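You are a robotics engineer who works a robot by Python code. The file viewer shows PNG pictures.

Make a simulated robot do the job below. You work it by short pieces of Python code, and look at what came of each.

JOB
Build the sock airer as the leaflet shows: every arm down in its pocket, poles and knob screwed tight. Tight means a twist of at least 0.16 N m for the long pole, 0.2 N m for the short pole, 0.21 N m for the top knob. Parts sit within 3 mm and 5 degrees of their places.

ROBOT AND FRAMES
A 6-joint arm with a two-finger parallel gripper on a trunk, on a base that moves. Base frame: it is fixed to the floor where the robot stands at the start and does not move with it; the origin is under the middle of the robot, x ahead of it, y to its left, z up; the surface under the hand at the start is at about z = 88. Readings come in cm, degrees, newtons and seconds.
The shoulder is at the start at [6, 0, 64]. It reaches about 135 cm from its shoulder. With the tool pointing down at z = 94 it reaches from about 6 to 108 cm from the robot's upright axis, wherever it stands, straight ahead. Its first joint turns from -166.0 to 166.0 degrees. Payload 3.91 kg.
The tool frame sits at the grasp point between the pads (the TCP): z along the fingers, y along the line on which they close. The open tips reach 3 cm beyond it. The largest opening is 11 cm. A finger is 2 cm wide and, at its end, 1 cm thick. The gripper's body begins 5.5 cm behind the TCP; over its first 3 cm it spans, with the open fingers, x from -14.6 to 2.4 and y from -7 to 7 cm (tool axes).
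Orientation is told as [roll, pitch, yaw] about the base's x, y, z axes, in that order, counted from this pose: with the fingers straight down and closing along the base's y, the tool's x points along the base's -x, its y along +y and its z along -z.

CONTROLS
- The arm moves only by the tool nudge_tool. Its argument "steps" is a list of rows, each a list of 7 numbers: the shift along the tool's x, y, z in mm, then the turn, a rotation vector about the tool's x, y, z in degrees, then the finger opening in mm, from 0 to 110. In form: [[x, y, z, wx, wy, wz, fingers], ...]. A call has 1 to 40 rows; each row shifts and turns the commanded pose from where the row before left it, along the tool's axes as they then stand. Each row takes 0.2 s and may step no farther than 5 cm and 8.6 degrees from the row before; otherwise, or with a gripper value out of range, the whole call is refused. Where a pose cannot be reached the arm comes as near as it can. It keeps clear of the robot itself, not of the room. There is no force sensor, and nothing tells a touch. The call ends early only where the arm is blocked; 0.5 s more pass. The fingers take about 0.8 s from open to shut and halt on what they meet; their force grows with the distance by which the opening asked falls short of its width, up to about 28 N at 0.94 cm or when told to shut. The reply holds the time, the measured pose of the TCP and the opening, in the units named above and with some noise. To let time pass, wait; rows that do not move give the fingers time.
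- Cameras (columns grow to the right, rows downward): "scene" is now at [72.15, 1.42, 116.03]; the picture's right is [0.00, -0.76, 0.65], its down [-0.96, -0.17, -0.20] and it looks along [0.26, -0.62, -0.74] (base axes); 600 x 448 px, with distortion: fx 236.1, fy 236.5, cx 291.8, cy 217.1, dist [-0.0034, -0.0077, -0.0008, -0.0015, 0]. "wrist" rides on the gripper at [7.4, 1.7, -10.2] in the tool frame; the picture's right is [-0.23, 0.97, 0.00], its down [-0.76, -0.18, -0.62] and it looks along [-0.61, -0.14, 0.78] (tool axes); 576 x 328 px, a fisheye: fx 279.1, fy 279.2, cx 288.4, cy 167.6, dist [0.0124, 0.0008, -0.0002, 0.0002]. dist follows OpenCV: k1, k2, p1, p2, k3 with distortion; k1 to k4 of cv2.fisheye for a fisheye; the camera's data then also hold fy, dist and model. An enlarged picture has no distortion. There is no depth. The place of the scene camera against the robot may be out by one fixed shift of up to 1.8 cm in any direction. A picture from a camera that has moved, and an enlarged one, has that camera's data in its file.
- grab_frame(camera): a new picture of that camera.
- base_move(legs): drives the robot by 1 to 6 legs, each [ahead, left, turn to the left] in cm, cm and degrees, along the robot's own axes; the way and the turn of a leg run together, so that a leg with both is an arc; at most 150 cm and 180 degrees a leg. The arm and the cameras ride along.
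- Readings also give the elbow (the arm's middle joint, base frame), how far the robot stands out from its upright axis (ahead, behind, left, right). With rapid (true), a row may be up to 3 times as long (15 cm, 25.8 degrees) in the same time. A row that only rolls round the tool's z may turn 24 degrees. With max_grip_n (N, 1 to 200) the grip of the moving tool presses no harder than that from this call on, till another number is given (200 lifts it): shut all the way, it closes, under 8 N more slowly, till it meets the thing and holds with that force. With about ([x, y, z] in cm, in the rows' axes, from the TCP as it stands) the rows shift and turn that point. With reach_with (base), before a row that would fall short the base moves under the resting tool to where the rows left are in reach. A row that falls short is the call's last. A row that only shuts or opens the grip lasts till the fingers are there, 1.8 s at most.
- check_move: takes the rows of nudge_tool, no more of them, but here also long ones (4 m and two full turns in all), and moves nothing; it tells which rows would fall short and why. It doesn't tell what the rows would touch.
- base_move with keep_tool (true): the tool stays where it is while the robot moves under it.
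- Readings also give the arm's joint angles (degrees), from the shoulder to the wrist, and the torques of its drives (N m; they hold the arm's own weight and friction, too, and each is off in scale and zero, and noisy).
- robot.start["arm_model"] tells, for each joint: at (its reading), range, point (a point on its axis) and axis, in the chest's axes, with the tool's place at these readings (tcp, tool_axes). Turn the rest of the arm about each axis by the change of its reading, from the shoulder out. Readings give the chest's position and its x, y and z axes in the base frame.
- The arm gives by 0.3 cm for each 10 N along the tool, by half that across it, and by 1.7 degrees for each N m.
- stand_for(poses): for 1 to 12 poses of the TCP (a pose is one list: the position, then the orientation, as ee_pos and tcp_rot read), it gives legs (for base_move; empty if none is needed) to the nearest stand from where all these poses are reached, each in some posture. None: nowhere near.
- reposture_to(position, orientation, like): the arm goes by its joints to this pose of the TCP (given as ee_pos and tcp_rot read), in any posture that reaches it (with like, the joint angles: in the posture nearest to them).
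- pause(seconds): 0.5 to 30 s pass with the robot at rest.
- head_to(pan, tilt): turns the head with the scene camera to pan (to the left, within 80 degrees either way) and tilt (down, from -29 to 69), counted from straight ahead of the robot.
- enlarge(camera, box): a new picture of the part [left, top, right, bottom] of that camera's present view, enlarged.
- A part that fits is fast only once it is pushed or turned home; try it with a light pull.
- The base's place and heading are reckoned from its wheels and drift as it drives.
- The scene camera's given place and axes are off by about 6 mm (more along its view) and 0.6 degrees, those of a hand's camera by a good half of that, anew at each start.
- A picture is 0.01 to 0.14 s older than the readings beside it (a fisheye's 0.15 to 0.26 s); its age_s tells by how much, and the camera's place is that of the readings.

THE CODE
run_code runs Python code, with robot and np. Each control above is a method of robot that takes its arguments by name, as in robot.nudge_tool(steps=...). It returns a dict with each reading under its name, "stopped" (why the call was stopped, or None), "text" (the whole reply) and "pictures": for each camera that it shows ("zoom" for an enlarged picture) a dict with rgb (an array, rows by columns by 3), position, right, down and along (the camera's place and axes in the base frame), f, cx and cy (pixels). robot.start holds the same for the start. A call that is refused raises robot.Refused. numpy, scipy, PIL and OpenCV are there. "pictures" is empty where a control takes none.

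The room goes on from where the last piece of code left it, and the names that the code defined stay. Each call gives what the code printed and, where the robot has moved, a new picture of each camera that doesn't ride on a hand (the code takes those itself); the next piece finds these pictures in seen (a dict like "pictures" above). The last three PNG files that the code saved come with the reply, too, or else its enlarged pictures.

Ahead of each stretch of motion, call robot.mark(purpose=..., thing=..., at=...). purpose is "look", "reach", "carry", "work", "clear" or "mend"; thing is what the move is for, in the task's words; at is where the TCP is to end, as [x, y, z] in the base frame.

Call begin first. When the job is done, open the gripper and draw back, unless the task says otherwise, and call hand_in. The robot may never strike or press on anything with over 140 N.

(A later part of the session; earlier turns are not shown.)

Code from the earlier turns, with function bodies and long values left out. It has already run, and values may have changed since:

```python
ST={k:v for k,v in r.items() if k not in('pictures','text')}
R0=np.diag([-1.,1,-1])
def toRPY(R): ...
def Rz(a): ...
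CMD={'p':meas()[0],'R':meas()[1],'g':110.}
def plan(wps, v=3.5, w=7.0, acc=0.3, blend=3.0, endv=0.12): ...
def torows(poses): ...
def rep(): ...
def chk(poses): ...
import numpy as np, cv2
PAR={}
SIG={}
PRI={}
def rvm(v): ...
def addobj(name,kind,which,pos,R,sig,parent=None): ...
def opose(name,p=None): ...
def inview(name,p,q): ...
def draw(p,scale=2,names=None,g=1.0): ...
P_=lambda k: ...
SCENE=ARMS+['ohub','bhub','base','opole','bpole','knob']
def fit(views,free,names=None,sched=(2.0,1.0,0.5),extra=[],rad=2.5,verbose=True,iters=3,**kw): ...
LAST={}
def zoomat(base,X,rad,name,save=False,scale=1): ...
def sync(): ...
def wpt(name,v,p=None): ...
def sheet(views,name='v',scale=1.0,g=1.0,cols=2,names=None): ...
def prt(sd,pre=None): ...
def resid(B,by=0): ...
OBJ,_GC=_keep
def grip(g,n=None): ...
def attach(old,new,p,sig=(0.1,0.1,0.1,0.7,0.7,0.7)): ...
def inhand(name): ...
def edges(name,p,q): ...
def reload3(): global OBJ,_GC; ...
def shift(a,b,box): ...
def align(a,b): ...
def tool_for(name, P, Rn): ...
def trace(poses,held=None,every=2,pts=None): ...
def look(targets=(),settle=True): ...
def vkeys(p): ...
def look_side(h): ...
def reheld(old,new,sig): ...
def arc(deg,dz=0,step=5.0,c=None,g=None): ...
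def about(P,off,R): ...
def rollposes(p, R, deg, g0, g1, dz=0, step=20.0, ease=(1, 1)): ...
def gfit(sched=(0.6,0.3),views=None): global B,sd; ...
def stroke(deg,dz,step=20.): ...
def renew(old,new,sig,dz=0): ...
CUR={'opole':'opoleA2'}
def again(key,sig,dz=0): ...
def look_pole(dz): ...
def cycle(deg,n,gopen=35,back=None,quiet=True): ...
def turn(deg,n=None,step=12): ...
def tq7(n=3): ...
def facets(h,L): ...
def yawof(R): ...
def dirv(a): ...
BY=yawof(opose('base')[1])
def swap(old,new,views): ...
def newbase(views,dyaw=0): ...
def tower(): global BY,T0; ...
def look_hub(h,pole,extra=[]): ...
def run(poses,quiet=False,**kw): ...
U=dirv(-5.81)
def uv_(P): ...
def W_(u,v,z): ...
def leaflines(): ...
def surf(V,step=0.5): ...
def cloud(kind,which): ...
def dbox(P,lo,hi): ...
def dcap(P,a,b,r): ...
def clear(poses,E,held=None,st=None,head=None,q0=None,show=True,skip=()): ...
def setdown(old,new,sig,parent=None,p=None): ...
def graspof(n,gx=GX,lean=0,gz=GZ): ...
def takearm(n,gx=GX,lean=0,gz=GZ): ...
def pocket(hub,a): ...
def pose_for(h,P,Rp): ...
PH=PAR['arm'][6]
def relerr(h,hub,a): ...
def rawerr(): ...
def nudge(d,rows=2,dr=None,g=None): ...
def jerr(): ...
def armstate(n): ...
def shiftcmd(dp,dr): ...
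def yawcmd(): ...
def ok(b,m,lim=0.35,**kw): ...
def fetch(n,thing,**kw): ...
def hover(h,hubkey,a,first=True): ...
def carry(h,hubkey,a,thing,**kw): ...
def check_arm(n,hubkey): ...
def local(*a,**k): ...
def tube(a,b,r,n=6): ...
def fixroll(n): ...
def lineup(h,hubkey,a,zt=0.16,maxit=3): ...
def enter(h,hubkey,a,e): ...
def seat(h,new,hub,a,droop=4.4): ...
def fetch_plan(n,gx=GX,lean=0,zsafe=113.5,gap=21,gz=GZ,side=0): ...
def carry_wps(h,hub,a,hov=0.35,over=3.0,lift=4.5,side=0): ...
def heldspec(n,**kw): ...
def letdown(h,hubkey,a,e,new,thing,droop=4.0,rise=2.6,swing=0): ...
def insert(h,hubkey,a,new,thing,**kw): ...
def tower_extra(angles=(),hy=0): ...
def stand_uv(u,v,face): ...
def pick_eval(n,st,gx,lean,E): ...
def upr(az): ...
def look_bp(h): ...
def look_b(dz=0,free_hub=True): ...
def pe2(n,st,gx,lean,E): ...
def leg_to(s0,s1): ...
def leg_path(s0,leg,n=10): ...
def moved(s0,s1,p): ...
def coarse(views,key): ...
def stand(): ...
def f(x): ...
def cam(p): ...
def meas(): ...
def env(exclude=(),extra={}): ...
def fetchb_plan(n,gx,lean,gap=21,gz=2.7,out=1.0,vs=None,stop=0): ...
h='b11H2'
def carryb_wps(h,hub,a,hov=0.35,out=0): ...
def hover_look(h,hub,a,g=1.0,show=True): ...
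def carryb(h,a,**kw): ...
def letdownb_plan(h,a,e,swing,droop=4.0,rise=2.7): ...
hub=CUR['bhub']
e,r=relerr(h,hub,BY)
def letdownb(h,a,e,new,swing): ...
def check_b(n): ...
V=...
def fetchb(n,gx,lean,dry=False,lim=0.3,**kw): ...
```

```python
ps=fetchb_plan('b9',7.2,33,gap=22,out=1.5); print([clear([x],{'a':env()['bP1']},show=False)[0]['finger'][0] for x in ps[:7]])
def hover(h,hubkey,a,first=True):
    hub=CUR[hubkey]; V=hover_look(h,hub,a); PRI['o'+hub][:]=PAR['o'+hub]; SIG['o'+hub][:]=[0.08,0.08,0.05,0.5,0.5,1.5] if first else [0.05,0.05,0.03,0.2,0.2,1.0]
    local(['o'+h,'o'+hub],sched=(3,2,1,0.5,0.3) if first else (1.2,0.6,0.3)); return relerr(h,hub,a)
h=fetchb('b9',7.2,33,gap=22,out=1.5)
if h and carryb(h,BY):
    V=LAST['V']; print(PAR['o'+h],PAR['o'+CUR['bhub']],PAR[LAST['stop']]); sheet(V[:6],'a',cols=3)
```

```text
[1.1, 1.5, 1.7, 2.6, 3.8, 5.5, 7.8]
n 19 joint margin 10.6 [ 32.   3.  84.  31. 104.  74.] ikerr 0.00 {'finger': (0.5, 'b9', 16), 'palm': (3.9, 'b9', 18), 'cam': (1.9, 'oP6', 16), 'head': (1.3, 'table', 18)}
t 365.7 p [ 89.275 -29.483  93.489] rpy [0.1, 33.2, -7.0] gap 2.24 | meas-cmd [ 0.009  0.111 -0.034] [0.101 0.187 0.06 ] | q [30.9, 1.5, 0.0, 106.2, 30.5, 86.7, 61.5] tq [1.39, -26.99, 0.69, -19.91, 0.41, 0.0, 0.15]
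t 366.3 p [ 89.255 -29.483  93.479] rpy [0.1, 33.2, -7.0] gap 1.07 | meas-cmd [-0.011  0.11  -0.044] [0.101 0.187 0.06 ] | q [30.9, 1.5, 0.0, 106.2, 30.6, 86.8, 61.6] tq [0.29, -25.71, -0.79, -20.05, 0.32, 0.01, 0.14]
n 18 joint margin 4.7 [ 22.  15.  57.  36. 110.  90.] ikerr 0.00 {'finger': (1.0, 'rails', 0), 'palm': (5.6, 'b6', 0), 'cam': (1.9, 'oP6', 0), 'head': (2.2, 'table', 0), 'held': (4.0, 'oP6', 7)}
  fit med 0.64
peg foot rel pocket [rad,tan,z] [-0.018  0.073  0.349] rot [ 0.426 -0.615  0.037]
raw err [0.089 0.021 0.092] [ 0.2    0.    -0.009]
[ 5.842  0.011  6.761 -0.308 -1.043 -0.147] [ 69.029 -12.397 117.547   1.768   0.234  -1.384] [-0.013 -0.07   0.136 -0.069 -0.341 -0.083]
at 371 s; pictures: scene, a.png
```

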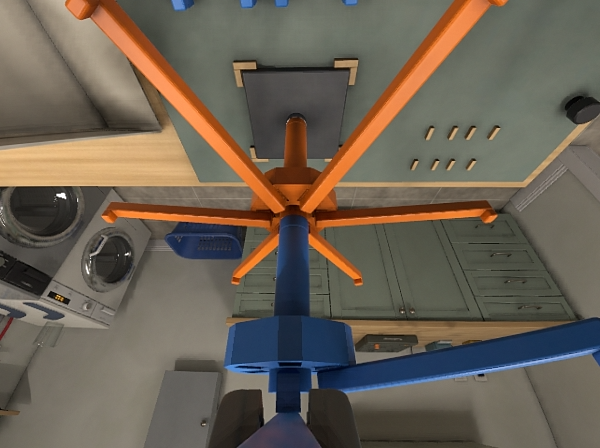

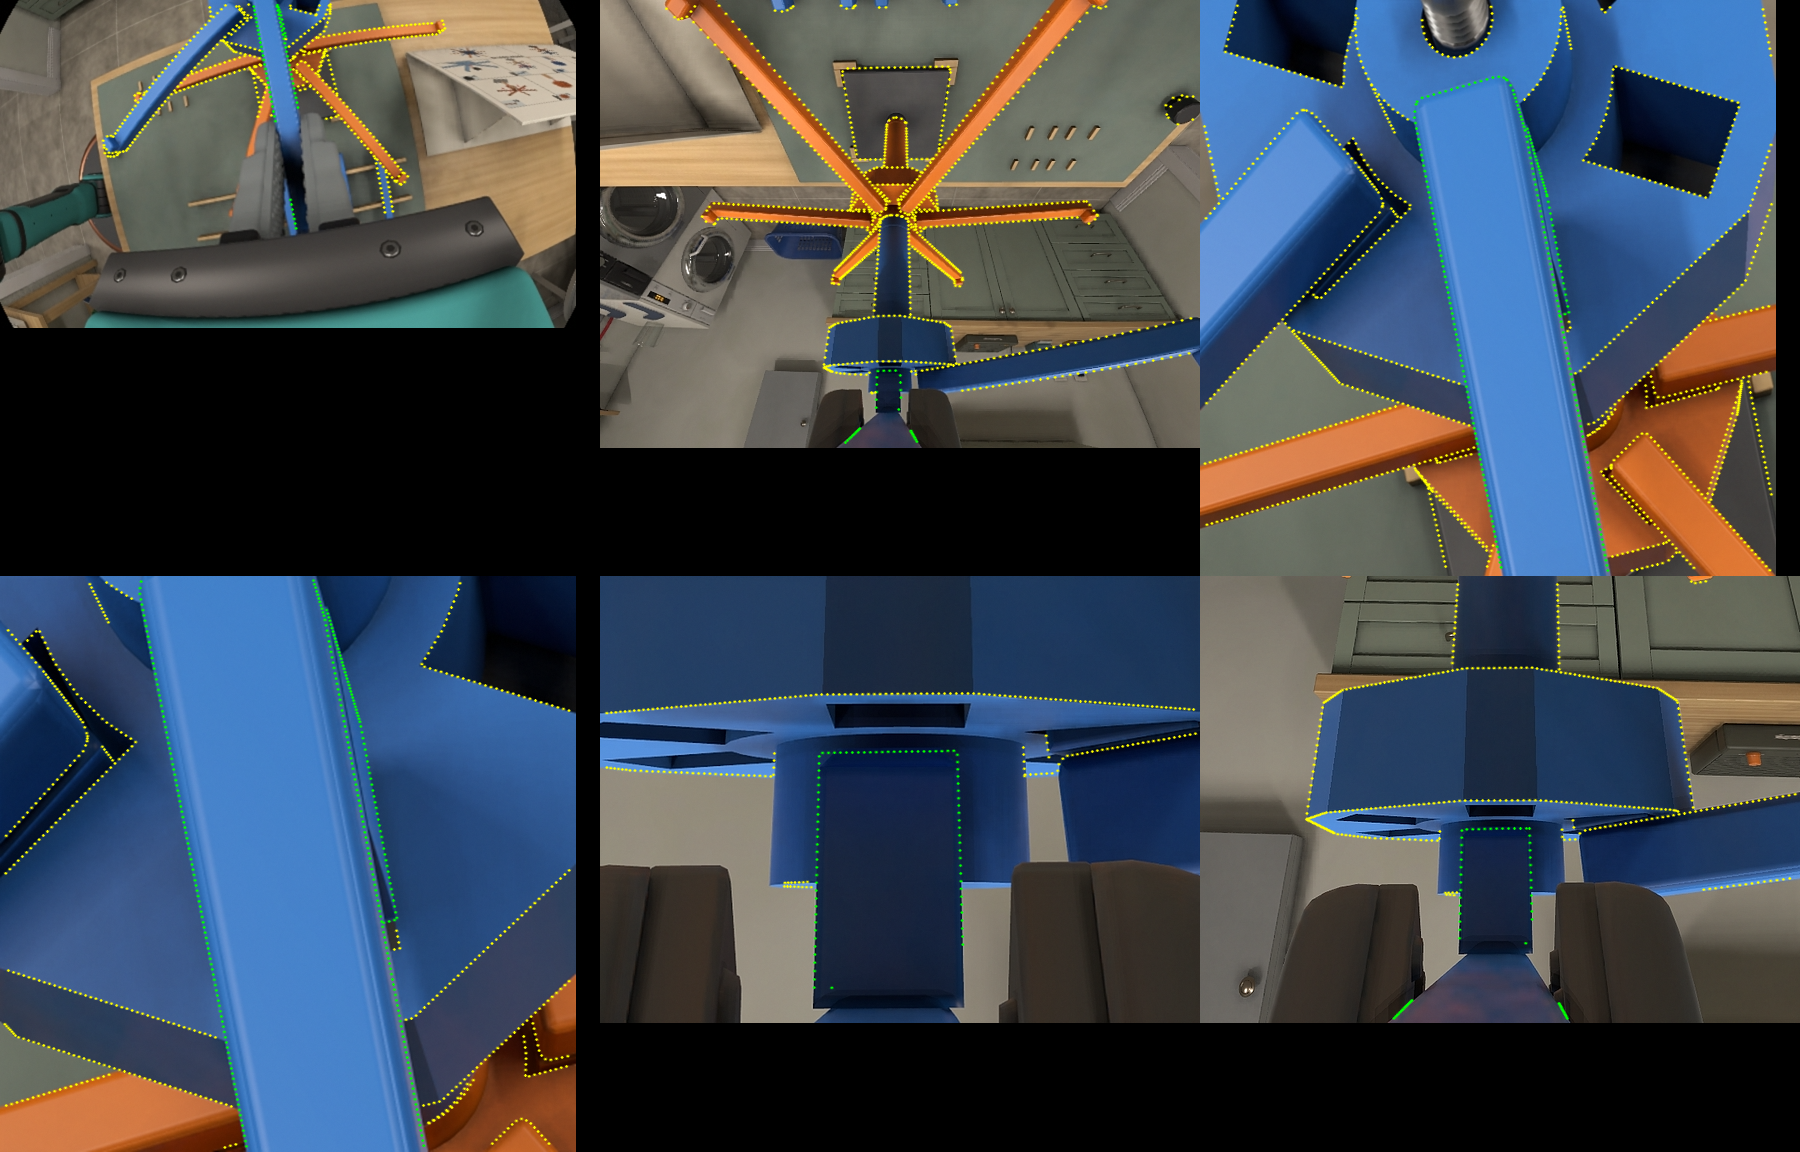

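```python
def enterb(h,a):
    e,r=relerr(h,CUR['bhub'],a)
    if max(abs(e[0]),abs(e[1]))>0.16 or np.abs(r).max()>1.6: e=lineup(h,'bhub',a); e,r=relerr(h,CUR['bhub'],a)
    P,Rp=pocket(CUR['bhub'],a); c=-e[:2]*0.8; p0=CMD['p'].copy(); Rc=CMD['R'].copy(); z=e[2]
    zs=[z*0.75,z*0.4,0.0,-0.2,-0.38] if z>0.2 else [0.0,-0.2,-0.38]; fs=[0.6,1,1,1,1]
    run([(p0+Rp@np.array([*(c*f),zz-z]),Rc,0) for zz,f in zip(zs,fs)],quiet=True)
    return hover(h,'bhub',a,first=False)[0]
def insertb(h,a,new,swing):
    robot.mark(purpose='work',thing='blue arm',at=list(map(float,CMD['p']-[0,0,2.2])))
    e=enterb(h,a); LAST['Ve']=LAST['V']
    if e[2]>-0.2 or abs(e[0])>0.13 or abs(e[1])>0.1: print('did not enter'); sheet(LAST['V'][:6],'a',cols=3); return
    n=letdownb(h,a,e,new,swing)
    if n: V=check_b(n); sheet([V[0],V[1],V[2],LAST['Ve'][4]],'a',cols=2)
    return n
insertb(h,BY,'bP2',-61)
```

```text
peg foot rel pocket [rad,tan,z] [-0.018  0.073  0.349] rot [ 0.426 -0.615  0.037]
  fit med 0.68
peg foot rel pocket [rad,tan,z] [ 0.054 -0.    -0.209] rot [-0.146  0.717  0.124]
t 374.9 p [ 80.428 -14.05  121.288] rpy [2.0, 37.8, -7.6] gap 1.07 | meas-cmd [ 0.111 -0.007  0.062] [-0.036  0.13  -0.049] | q [19.8, 13.0, 0.0, 63.7, 39.0, 104.9, 89.6] tq [1.59, -36.78, 0.13, -18.75, 0.27, -0.31, 0.04]
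  fit med 0.65
  fit med 0.66
bP2 rel pocket [ 0.091 -0.034  0.172] [-0.111  4.904 -0.124] world droop 7.0 yaw -67.9
bP1 rel pocket [ 0.074 -0.03   0.147] [-1.086  4.94  -0.37 ] world droop 7.4 yaw -128.5
hub [ 69.066 -12.389 117.59 ] rpy [  -1.07     2.43  -127.998]
raw err [-0.029 -0.061  0.056] [-0.066  0.111 -0.05 ]
at 380 s; pictures: scene, a.png
```

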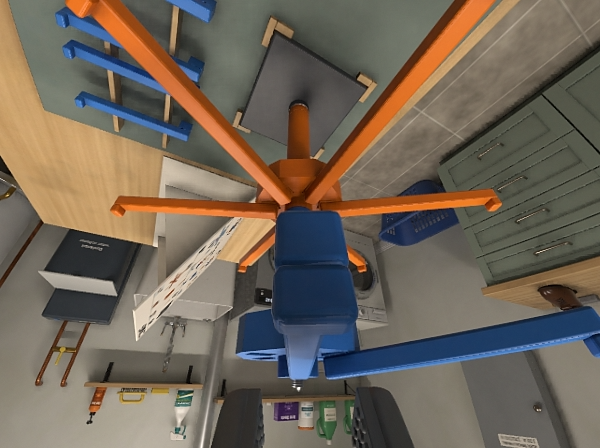

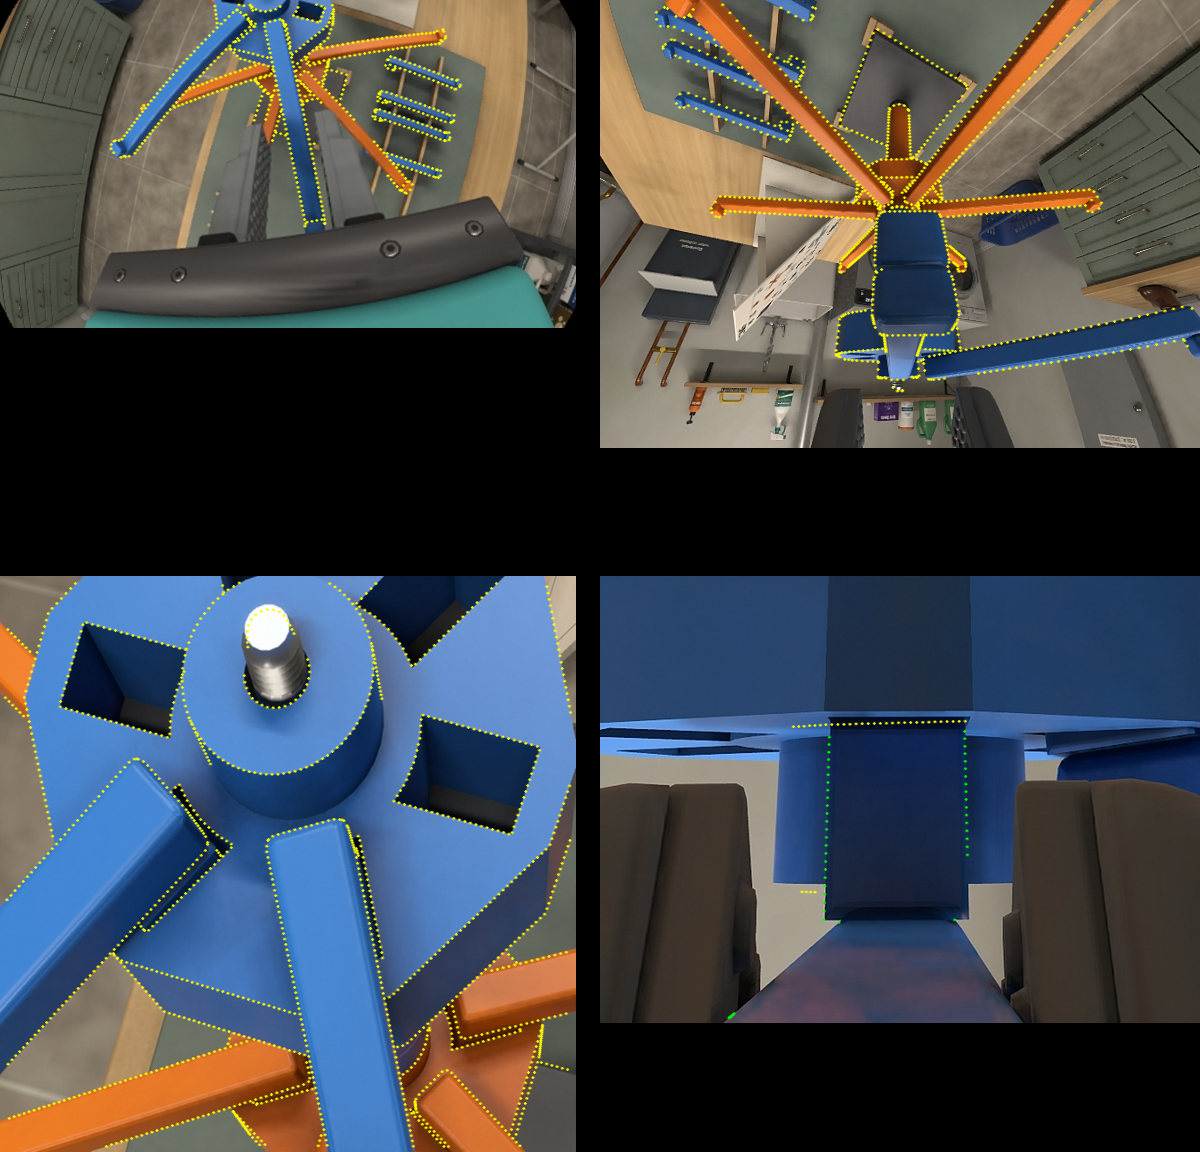

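```python
h=fetchb('b6',5.6,33,gap=22,out=1.5,vs=-3.8)
if h and carryb(h,BY):
    V=LAST['V']; print(PAR['o'+h],PAR['o'+CUR['bhub']],PAR[LAST['stop']]); sheet([V[2],V[4]],'a',cols=2)
```

```text
n 19 joint margin 11.3 [ 28.  12.  73.  32. 104.  78.] ikerr 0.00 {'finger': (0.5, 'b6', 16), 'palm': (3.7, 'b4', 18), 'body': (5.6, 'oP6', 15), 'cam': (1.8, 'oP6', 17), 'head': (1.3, 'table', 18)}
t 384.1 p [ 88.622 -19.765  93.489] rpy [0.3, 33.3, -7.2] gap 2.22 | meas-cmd [-0.028  0.044 -0.011] [ 0.278  0.269 -0.245] | q [26.6, 9.3, 0.0, 96.8, 31.7, 85.7, 66.0] tq [1.06, -34.88, -0.18, -19.64, 0.45, -0.05, 0.19]
t 384.7 p [ 88.612 -19.765  93.469] rpy [0.2, 33.3, -7.2] gap 1.06 | meas-cmd [-0.038  0.044 -0.031] [ 0.195  0.278 -0.19 ] | q [26.6, 9.4, 0.0, 96.8, 31.7, 85.7, 66.1] tq [0.2, -34.51, -0.9, -20.39, 0.48, 0.0, 0.19]
n 16 joint margin 6.7 [ 20.  15.  57.  34. 108.  90.] ikerr 0.00 {'finger': (2.0, 'rails', 0), 'palm': (4.6, 'b4', 0), 'body': (5.6, 'oP6', 1), 'cam': (1.9, 'oP6', 0), 'head': (2.2, 'table', 0), 'held': (4.0, 'bhub_1', 9)}
peg foot rel pocket [rad,tan,z] [-0.109 -0.066  0.621] rot [ 0.009 -0.043 -0.205]
raw err [-0.012 -0.137  0.213] [ 0.073  0.081 -0.08 ]
[ 4.538  0.019  5.704 -0.073 -0.238  0.126] [ 69.028 -12.409 117.588   0.803  -0.287  -1.191] [ 0.039 -0.032  0.063 -0.106 -0.163 -0.068]
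at 389 s; pictures: scene, a.png
```

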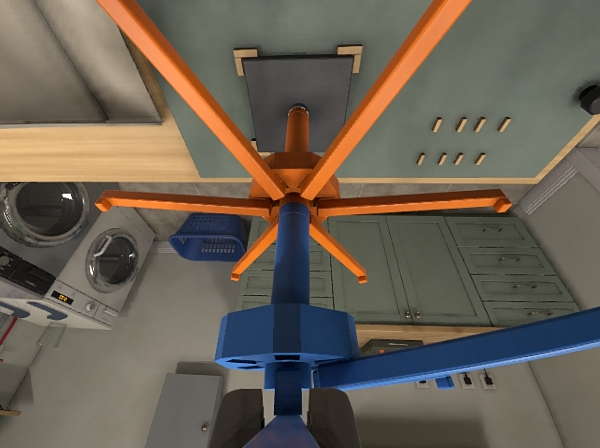

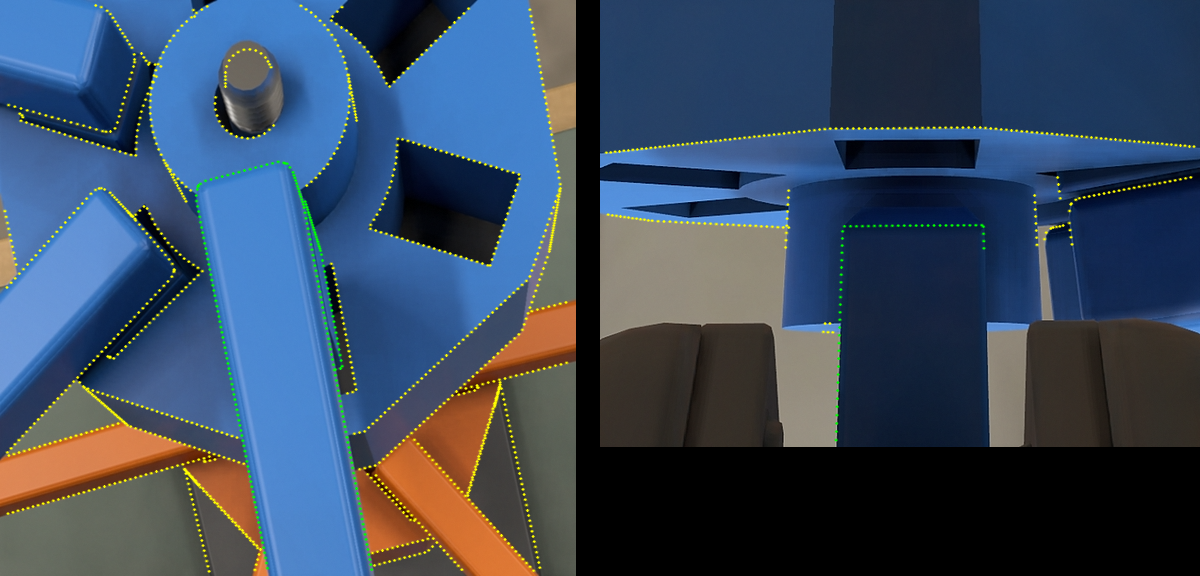

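```python
insertb(h,BY,'bP3',-60)
```

```text
peg foot rel pocket [rad,tan,z] [-0.109 -0.066  0.621] rot [ 0.009 -0.043 -0.205]
  fit med 0.67
peg foot rel pocket [rad,tan,z] [-0.    -0.019 -0.584] rot [ 0.152  0.176 -0.941]
t 392.9 p [ 78.855 -13.946 121.578] rpy [3.4, 37.0, -7.2] gap 1.06 | meas-cmd [ 0.163 -0.085 -0.043] [0.159 0.311 0.038] | q [18.4, 12.3, 0.0, 64.2, 38.2, 103.1, 90.3] tq [2.24, -37.42, 0.62, -20.29, 0.15, -0.31, 0.21]
bP3 rel pocket [ 0.085 -0.022  0.166] [-0.093  4.815 -0.173] world droop 5.9 yaw -66.6
bP2 rel pocket [ 0.075 -0.012  0.185] [-0.088  5.284 -0.541] world droop 7.6 yaw -127.2
bP1 rel pocket [0.084 0.013 0.159] [ 0.446  4.87  -0.214] world droop 6.1 yaw 173.0
hub [ 69.114 -12.441 117.613] rpy [ -1.987   1.232 173.363]
raw err [ 0.024 -0.095  0.042] [0.156 0.155 0.076]
at 399 s; pictures: scene, a.png
```

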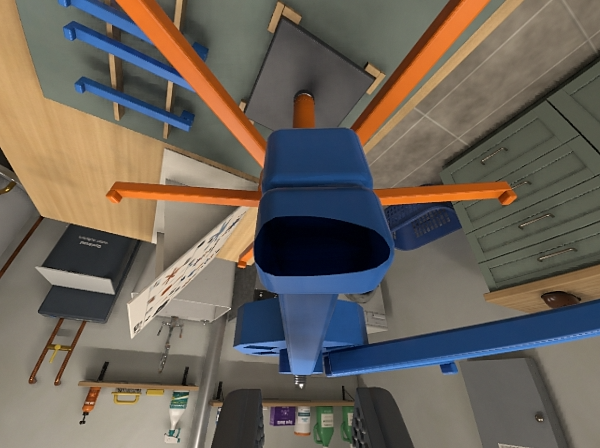

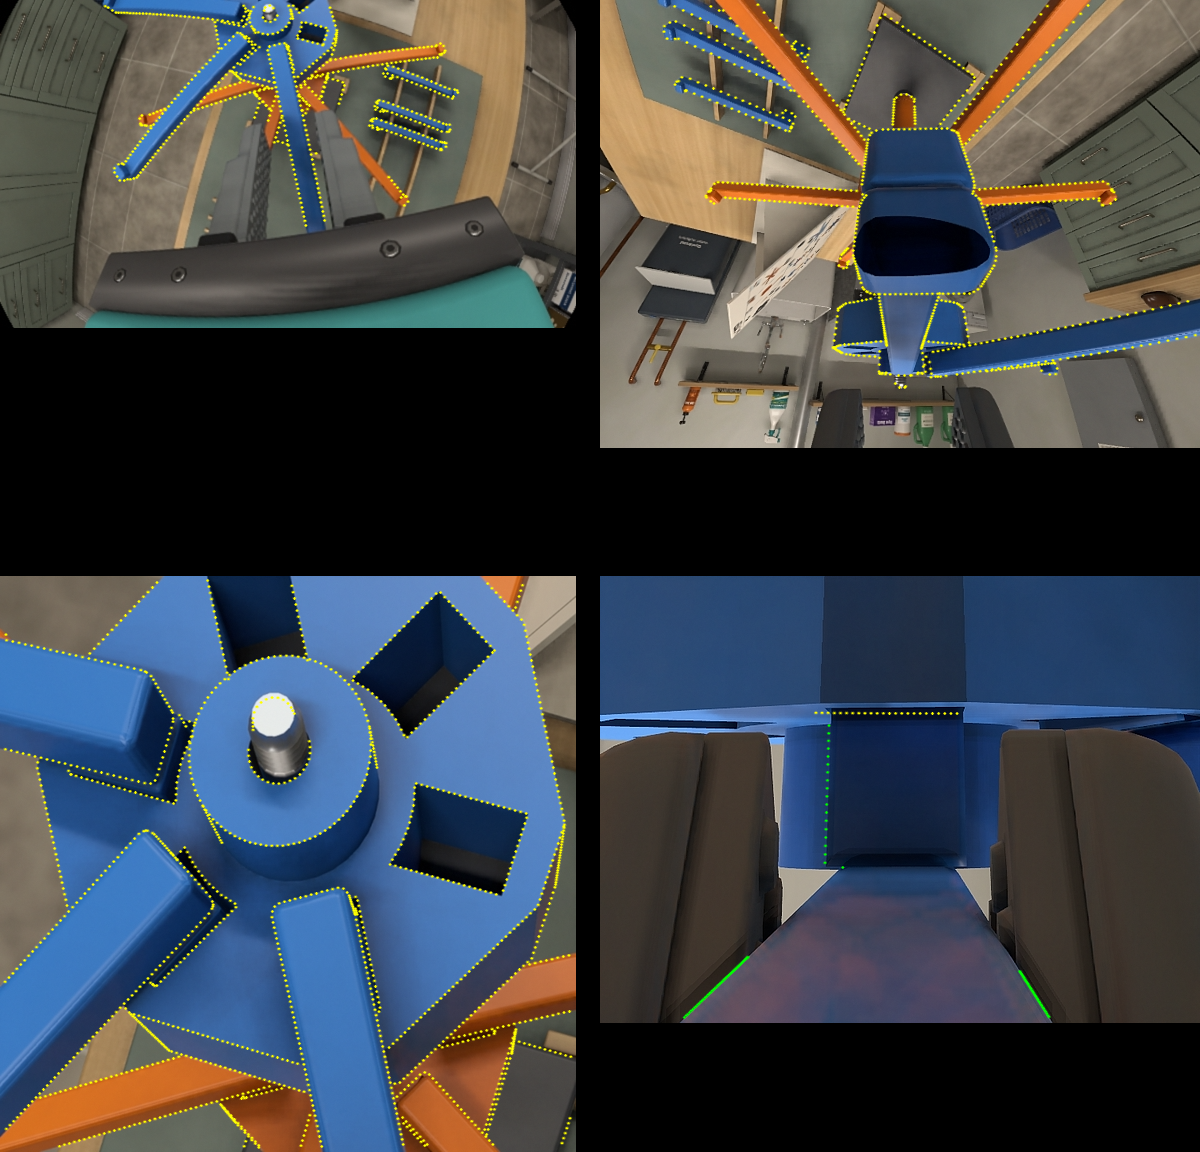

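```python
ps=fetchb_plan('b4',5.4,33,gap=19.5,out=1.5,gz=2.8); print({k:clear(ps,{k:env()[k]},show=False)[0]['finger'] for k in('b3','b4','rails')})
h=fetchb('b4',5.4,33,gap=19.5,out=1.5,gz=2.8,lim=0.1)
if h and carryb(h,BY,hov=0.25):
    V=LAST['V']; print(PAR['o'+h],PAR['o'+CUR['bhub']],PAR[LAST['stop']]); sheet([V[2],V[4]],'a',cols=2)
```

```text
{'b3': (0.2, 'b3', 18), 'b4': (0.4, 'b4', 18), 'rails': (1.5, 'rails', 18)}
n 19 joint margin 10.6 [ 26.  16.  67.  33. 104.  81.] ikerr 0.00 {'finger': (0.2, 'b3', 18), 'palm': (3.8, 'b3', 18), 'body': (5.8, 'oP1', 15), 'cam': (2.6, 'oP1', 18), 'head': (1.4, 'table', 18)}
t 402.8 p [ 89.084 -13.263  93.559] rpy [0.1, 33.3, -6.9] gap 1.96 | meas-cmd [-0.074  0.1   -0.035] [0.111 0.286 0.143] | q [24.9, 15.2, 0.0, 89.0, 31.9, 86.7, 68.3] tq [1.42, -40.58, 0.25, -19.86, 0.48, -0.09, 0.21]
t 403.4 p [ 89.063 -13.253  93.609] rpy [0.1, 33.4, -6.9] gap 1.05 | meas-cmd [-0.094  0.11   0.015] [0.121 0.386 0.142] | q [24.9, 15.2, 0.0, 88.9, 31.9, 86.8, 68.3] tq [0.19, -40.96, 0.28, -19.69, 0.68, 0.12, 0.14]
n 16 joint margin 5.0 [ 20.  16.  55.  34. 110.  90.] ikerr 0.00 {'finger': (1.0, 'b3', 0), 'palm': (4.7, 'b3', 0), 'body': (5.8, 'oP1', 1), 'cam': (2.6, 'oP1', 0), 'head': (2.3, 'table', 0), 'held': (3.9, 'bhub_1', 9)}
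peg foot rel pocket [rad,tan,z] [ 0.085 -0.104  0.388] rot [-0.006  0.056  0.045]
raw err [ 0.107 -0.143  0.066] [-0.011  0.226  0.094]
[ 4.299  0.023  5.659 -0.135 -0.352  0.128] [ 69.077 -12.44  117.596  -0.805  -0.734  -1.422] [ 0.045 -0.096  0.137 -0.077 -0.106 -0.086]
at 408 s; pictures: scene, a.png
```

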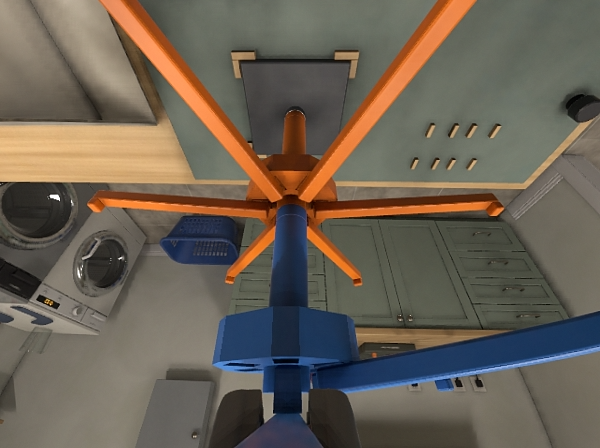

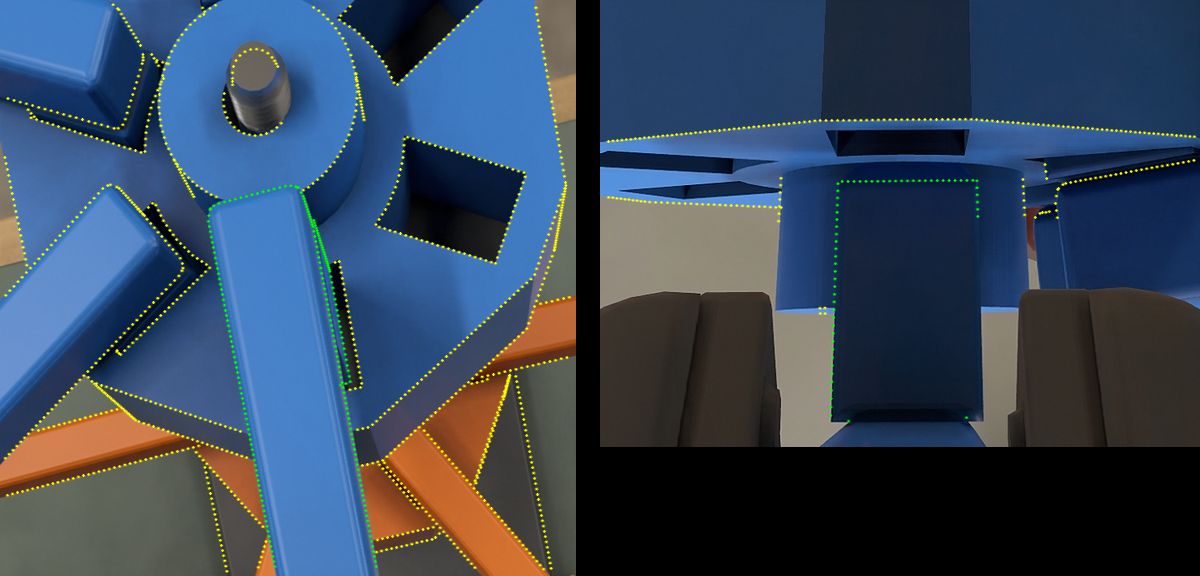

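```python
insertb(h,BY,'bP4',-60); print(uv_(opose('b3')[0]))
```

```text
peg foot rel pocket [rad,tan,z] [ 0.085 -0.104  0.388] rot [-0.006  0.056  0.045]
peg foot rel pocket [rad,tan,z] [-0.015 -0.007 -0.281] rot [ 0.307  0.109 -0.295]
t 411.5 p [ 78.496 -13.564 121.748] rpy [2.4, 35.9, -6.4] gap 1.05 | meas-cmd [0.07  0.029 0.019] [-0.015  0.152  0.139] | q [17.7, 13.2, 0.0, 62.5, 37.2, 104.8, 90.3] tq [1.46, -37.19, -0.11, -19.01, 0.4, -0.34, 0.14]
  fit med 0.60
bP4 rel pocket [ 0.087 -0.036  0.193] [-0.546  5.062 -0.175] world droop 4.8 yaw -64.8
bP3 rel pocket [ 0.075 -0.037  0.152] [-1.197  4.999 -0.347] world droop 6.4 yaw -125.0
bP2 rel pocket [ 0.084 -0.014  0.157] [ 0.536  5.023 -0.317] world droop 6.6 yaw 174.9
bP1 rel pocket [ 0.02  -0.013  0.168] [-0.078  4.483 -1.242] world droop 4.7 yaw 113.9
hub [ 69.105 -12.502 117.596] rpy [ -1.719   0.271 115.245]
raw err [-0.008 -0.084  0.055] [0.105 0.219 0.077]
[13.454  4.384 91.156]
at 417 s; pictures: scene, a.png
```

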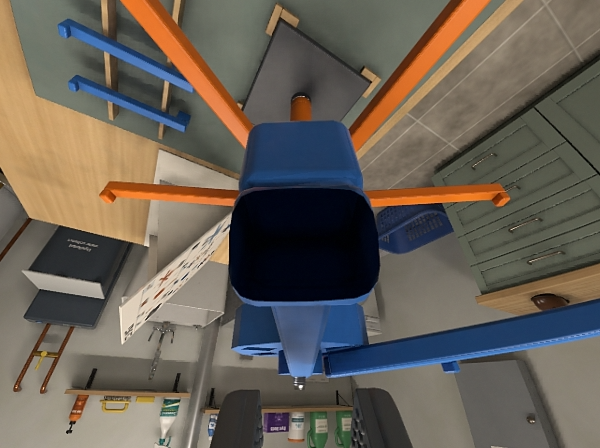

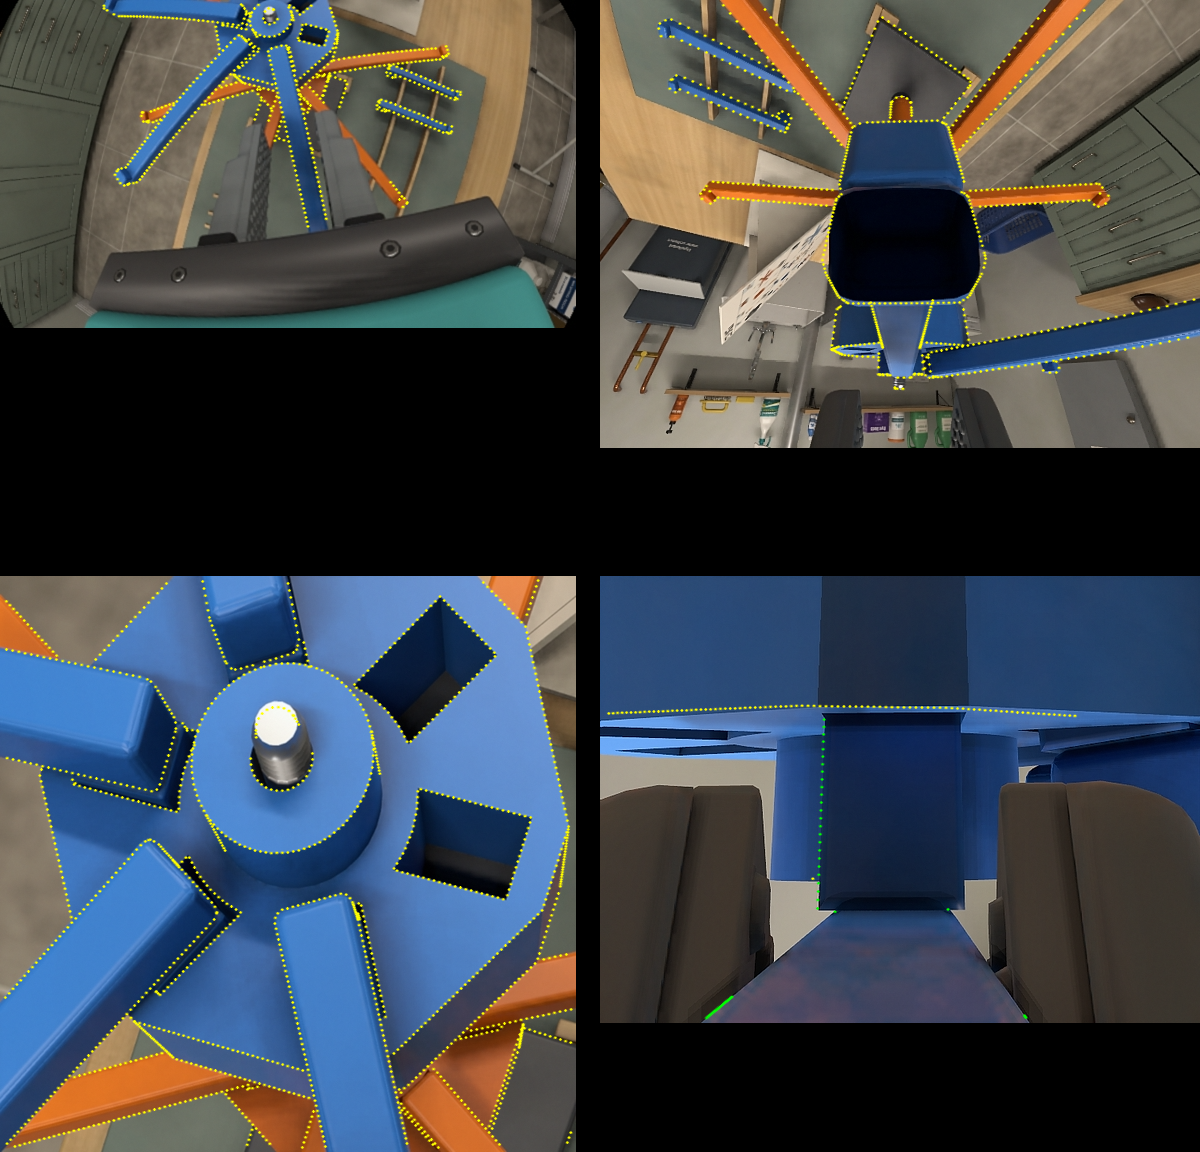

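```python
V=LAST['V']; zz=[zoomat(V[0],wpt(n,[[0,0,0],[12,0,1]]),1.5,'Wq'+n) for n in('b1','b3')]+[zoomat(V[1],wpt(n,[[0,0,0],[12,0,1]]),1.5,'Sq'+n) for n in('b1','b3')]
sheet(zz,'a')
ps=fetchb_plan('b1',7.2,33,gap=22,out=1.8,vs=9.5); clear(ps,env()); trace(ps,every=3); chk(ps)
c0=dict(CMD); CMD['p'],CMD['R'],CMD['g']=ps[-1][0],ps[-1][1],0
hs=heldspec('b1',gx=7.2,lean=33); addobj('tmpH','arm','b',hs[2],hs[3],[0.1]*6,'tool')
pc=plan(carryb_wps('tmpH',CUR['bhub'],BY,hov=0.25,out=6.8),w=8,blend=3.5); CMD.update(c0); n=len(pc)
clear(pc,env(exclude=('b1',)),'tmpH',skip=(0,1)+tuple(range(n-6,n)),q0='auto')
print([(uv_(p+R@hs[2]).round(1)) for p,R,g in pc[::2]])
```

```text
n 20 joint margin 7.2 [ 26.  25.  54.  33. 108.  82.] ikerr 0.00 {'finger': (0.5, 'b1', 17), 'palm': (3.9, 'b1', 19), 'cam': (1.4, 'oP1', 17), 'head': (1.3, 'table', 19), 'upper': (2.9, 'table', 19)}
0 [ 73.3 -21.3 124.7] [  9.  -4.  80.  17.  73. 147.] m25 wrist [ 78. -32. 141.] elb [ 72. -84. 123.] 
3 [ 79.5 -19.3 124.6] [ 18.   2.  74.  29.  86. 124.] m29 wrist [ 87. -28. 142.] elb [ 74. -78. 123.] 
6 [ 87.5 -13.8 122.3] [ 24.  14.  61.  34. 101. 101.] m14 wrist [ 98. -18. 139.] elb [ 79. -66. 120.] 
9 [ 93.   -8.5 115.6] [ 26.  23.  55.  34. 107.  86.] m8 wrist [104. -10. 133.] elb [ 83. -59. 117.] 
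12 [ 93.6  -5.3 106.4] [ 25.  26.  61.  32. 102.  77.] m13 wrist [105.  -6. 124.] elb [ 84. -57. 116.] 
15 [92.1 -4.1 98.2] [24. 26. 70. 32. 94. 74.] m21 wrist [103.  -5. 115.] elb [ 83. -56. 116.] 
18 [91.9 -3.9 94. ] [24. 26. 74. 32. 90. 72.] m25 wrist [103.  -5. 111.] elb [ 83. -56. 115.] 
19 [91.9 -3.9 93.5] [24. 26. 74. 32. 90. 72.] m25 wrist [103.  -5. 111.] elb [ 83. -56. 115.] 
every row is in reach
n 19 joint margin 1.2 [ 21.  19.  51.  34. 114.  90.] ikerr 0.00 {'finger': (1.0, 'rails', 0), 'palm': (4.7, 'b3', 0), 'cam': (1.5, 'oP1', 0), 'head': (2.2, 'table', 0), 'upper': (1.3, 'table', 7), 'held': (2.6, 'oP1', 7)}
[array([13.4, 10.8, 92. ]), array([15.1, 10.8, 96.2]), array([ 19.8,  10.7, 100.9]), array([ 20.2,  10.2, 107.5]), array([ 17.3,   8.2, 112.9]), array([ 12.7,   5.4, 116.8]), array([  8.8,   2. , 120.8]), array([  5. ,   0.2, 122.6]), array([  3. ,   0. , 122.6]), array([  2.7,  -0. , 121.7])]
at 417 s; pictures: scene, a.png
```

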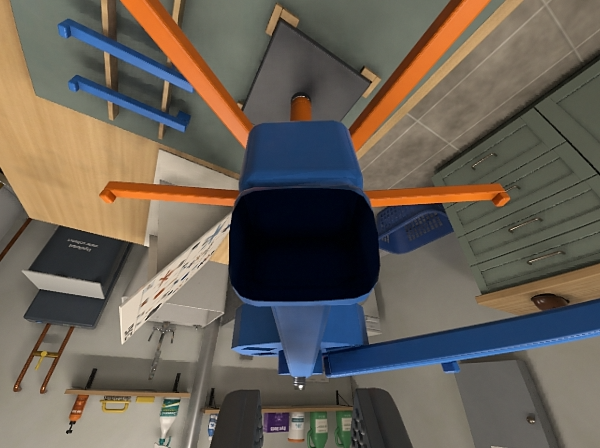

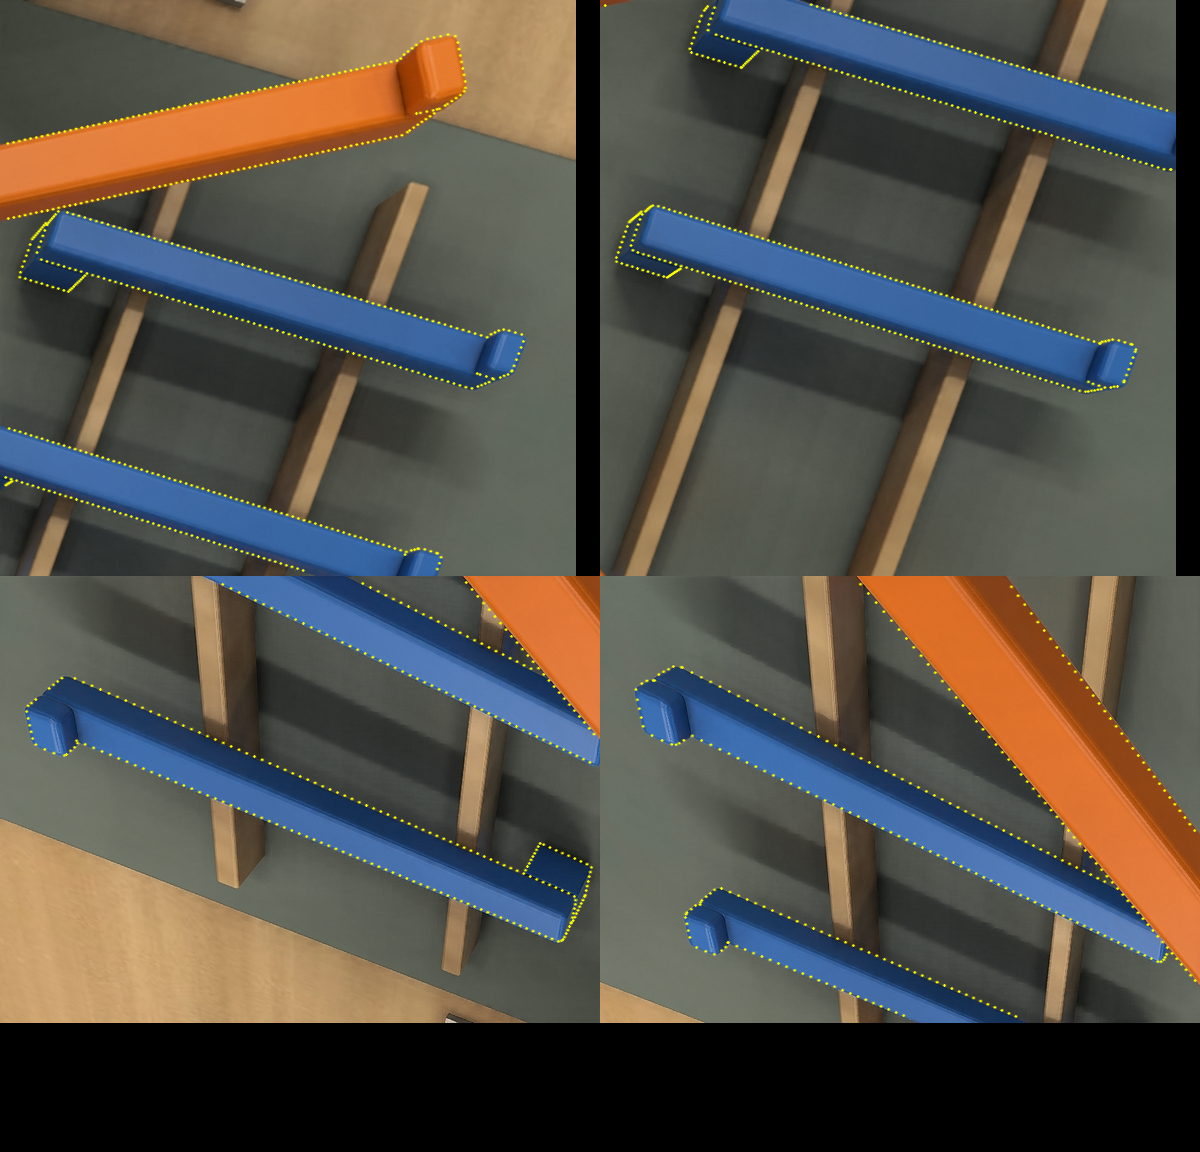

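```python
def carryb_wps(h,hub,a,hov=0.35,under=False):
    P,Rp=pocket(hub,a); t,R=opose(h); P0=CMD['p']+CMD['R']@t; c=uv_(P0); R0h=CMD['R']@R; zt=P[2]+PH+hov
    wps=[(CMD['p']+[0,0,4]+U*0.3,None,0)]
    wps+=[(*pose_for(h,W_(c[0]+1.0,c[1]*0.25,100 if under else 102),R0h),0),(*pose_for(h,W_(c[0]-1.0,c[1]*0.05,111.5),R0h),0)]
    wps.append((*pose_for(h,W_(7.0,0,zt+0.4),Rp),0))
    wps.append((*pose_for(h,P+Rp[:,2]*(PH+hov+1.0)+Rp[:,0]*0.1,Rp),0)); wps.append((*pose_for(h,P+Rp[:,2]*(PH+hov),Rp),0,0.6))
    return wps
ps=fetchb_plan('b1',7.3,33,gap=22,out=2.0,vs=9.5); clear(ps,env())
c0=dict(CMD); CMD['p'],CMD['R'],CMD['g']=ps[-1][0],ps[-1][1],0
pc=plan(carryb_wps('tmpH',CUR['bhub'],BY,hov=0.25,under=True),w=8,blend=3.5); CMD.update(c0); n=len(pc)
clear(pc,env(exclude=('b1',)),'tmpH',skip=(0,1)+tuple(range(n-5,n)),q0='auto')
print([(uv_(p+R@hs[2]).round(1)) for p,R,g in pc[::2]])
print([clear([x],{'o':env()['oP1']},show=False,q0='auto')[0]['cam'][0] for x in ps[-8:]+pc[:5]])
```

```text
n 20 joint margin 7.0 [ 26.  26.  54.  33. 108.  82.] ikerr 0.00 {'finger': (0.5, 'rails', 19), 'palm': (3.9, 'b1', 19), 'cam': (1.5, 'oP1', 17), 'head': (1.3, 'table', 19), 'upper': (2.9, 'table', 19)}
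n 17 joint margin 2.0 [ 19.  18.  52.  34. 113.  90.] ikerr 0.00 {'finger': (0.9, 'rails', 0), 'palm': (4.8, 'b3', 0), 'cam': (1.6, 'oP1', 0), 'head': (2.2, 'table', 0), 'upper': (2.9, 'table', 0), 'held': (2.2, 'bhub_1', 11)}
[array([13.6, 10.8, 92. ]), array([14. ,  9. , 96.1]), array([ 14.4,   3.5, 100.1]), array([ 13.4,   1.5, 106.4]), array([ 11.7,   0.5, 112.9]), array([  8.7,   0.2, 118.8]), array([  5.4,  -0. , 122.3]), array([  3.1,  -0. , 122.5]), array([  2.7,  -0. , 121.7])]
[11.4, 8.3, 5.6, 3.5, 2.2, 1.5, 1.6, 1.6, 1.6, 2.1, 3.9, 5.6, 7.5]
at 417 s; pictures: none, as the robot has not moved
```

```python
def carryb(h,a,**kw):
    ps=plan(carryb_wps(h,CUR['bhub'],a,**kw),w=8,blend=3.5); n=len(ps); b,m,q=clear(ps,env(),h,skip=(0,1,2)+tuple(range(n-5,n)))
    tx=robot.check_move(steps=torows(ps))['text']
    if 'every row' not in tx: print(tx); return False
    if not ok(b,m): return False
    robot.mark(purpose='carry',thing='blue arm',at=list(map(float,ps[-1][0])))
    if not run(ps,quiet=True): return False
    hover(h,'bhub',a); rawerr(); return True
h=fetchb('b1',7.25,33,gap=22,out=2.0,vs=9.5)
if h and carryb(h,BY,hov=0.25,under=True):
    V=LAST['V']; print(PAR['o'+h],PAR['o'+CUR['bhub']],PAR[LAST['stop']]); sheet([V[0],V[1],V[2],V[4]],'a',cols=2)
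```

```text
n 20 joint margin 7.0 [ 26.  26.  54.  33. 108.  82.] ikerr 0.00 {'finger': (0.5, 'b1', 17), 'palm': (3.9, 'b1', 19), 'cam': (1.4, 'oP1', 17), 'head': (1.3, 'table', 19), 'upper': (2.9, 'table', 19)}
t 421.3 p [91.692 -3.981 93.508] rpy [-0.1, 33.3, -7.3] gap 2.24 | meas-cmd [-0.217 -0.062 -0.016] [-0.055  0.303 -0.208] | q [24.2, 24.7, 0.0, 75.1, 32.0, 90.1, 71.4] tq [-0.01, -50.6, 0.38, -19.76, 0.44, -0.11, 0.17]
t 421.8 p [91.863 -4.007 93.508] rpy [-0.1, 33.5, -7.3] gap 1.09 | meas-cmd [-0.047 -0.088 -0.016] [-0.034  0.502 -0.207] | q [24.2, 24.8, 0.0, 75.0, 32.0, 90.2, 71.4] tq [0.25, -50.72, 0.17, -20.61, 0.63, 0.05, 0.2]
n 17 joint margin 1.9 [ 20.  18.  52.  34. 113.  90.] ikerr 0.00 {'finger': (0.9, 'rails', 0), 'palm': (4.7, 'b3', 0), 'cam': (1.6, 'oP1', 0), 'head': (2.2, 'table', 0), 'upper': (2.9, 'table', 0), 'held': (2.2, 'bhub_1', 11)}
  fit med 0.70
peg foot rel pocket [rad,tan,z] [ 0.115 -0.022  0.157] rot [-0.192  0.567 -0.125]
raw err [ 0.081 -0.124  0.112] [-0.01   0.08  -0.213]
[ 5.709  0.03   6.767 -0.612 -1.337 -0.208] [ 69.13  -12.474 117.516  -0.153  -2.037  -0.564] [ 0.042 -0.072  0.117 -0.07  -0.182 -0.082]
at 426 s; pictures: scene, a.png
```

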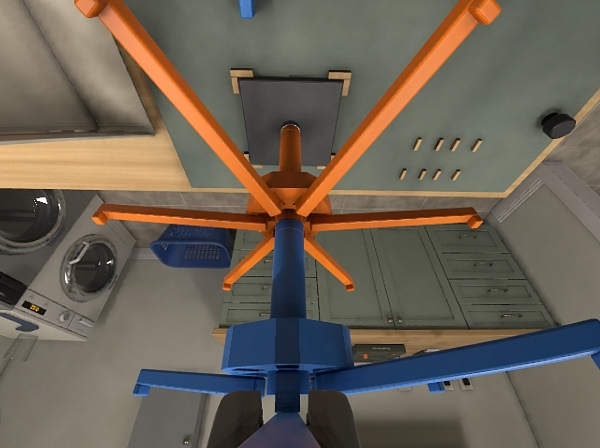

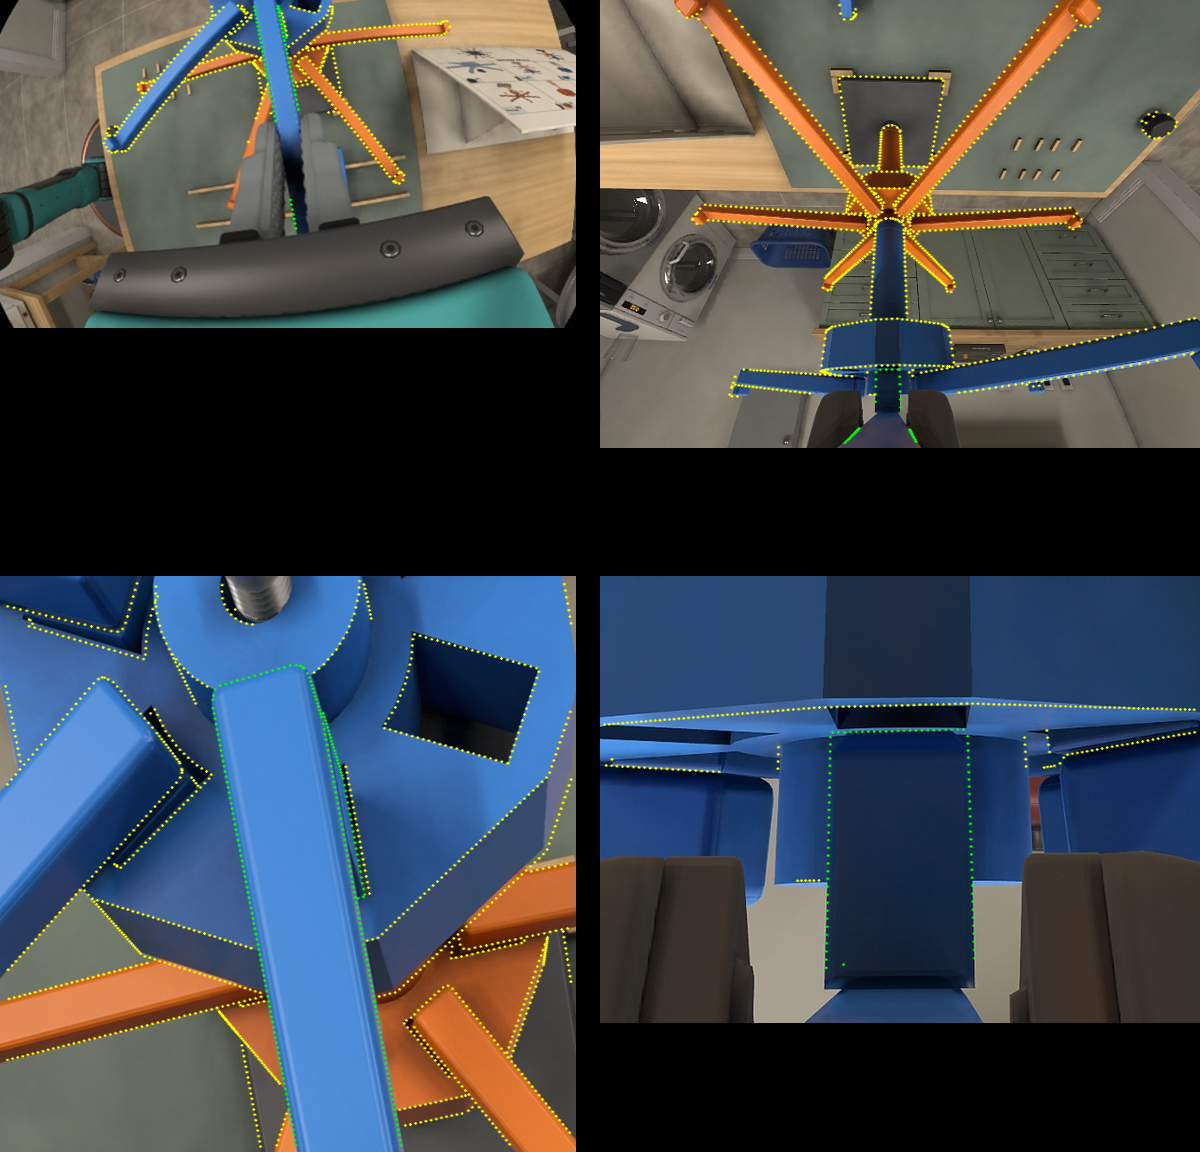

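```python
hub=CUR['bhub']; print('prior',PRI['o'+hub],PRI['o'+h])
for sch in((1.0,0.5,0.3),(0.6,0.3)):
    PAR['o'+hub][:]=PRI['o'+hub]; PAR['o'+hub][2]-=0.03; PAR['o'+hub][4]+=0.4; SIG['o'+hub][:]=[0.05,0.05,0.04,0.4,0.4,1.0]
    local(['o'+h,'o'+hub],sched=sch); relerr(h,hub,BY); print(PAR['o'+hub],PAR['o'+h],resid(LAST['B']))
sheet([V[2],V[3],V[4],V[5]],'a',cols=2)
```

```text
prior [ 69.105 -12.502 117.596  -0.801  -0.154  -0.305] [ 5.764 -0.     6.555  0.     0.     0.   ]
  fit med 0.71
peg foot rel pocket [rad,tan,z] [ 0.104 -0.061  0.166] rot [ 0.471 -0.507 -0.877]
[ 69.097 -12.497 117.534  -0.699  -1.07    0.209] [ 5.705  0.027  6.805 -0.655 -1.51  -0.261] {'W103': 0.88, 'S103': 0.7, 'W103_0': 0.88, 'W103_1': 1.07, 'S103_2': 0.5, 'S103_3': 0.84, 'S103_4': 0.47, 'W103_5': 0.63}
  fit med 0.72
peg foot rel pocket [rad,tan,z] [ 0.094 -0.064  0.179] rot [ 0.644 -0.864 -0.935]
[ 69.089 -12.504 117.534  -0.864  -0.709   0.259] [ 5.705  0.028  6.801 -0.641 -1.504 -0.247] {'W103': 0.91, 'S103': 0.71, 'W103_0': 0.83, 'W103_1': 1.01, 'S103_2': 0.7, 'S103_3': 1.65, 'S103_4': 0.5, 'W103_5': 0.65}
at 426 s; pictures: a.png
```

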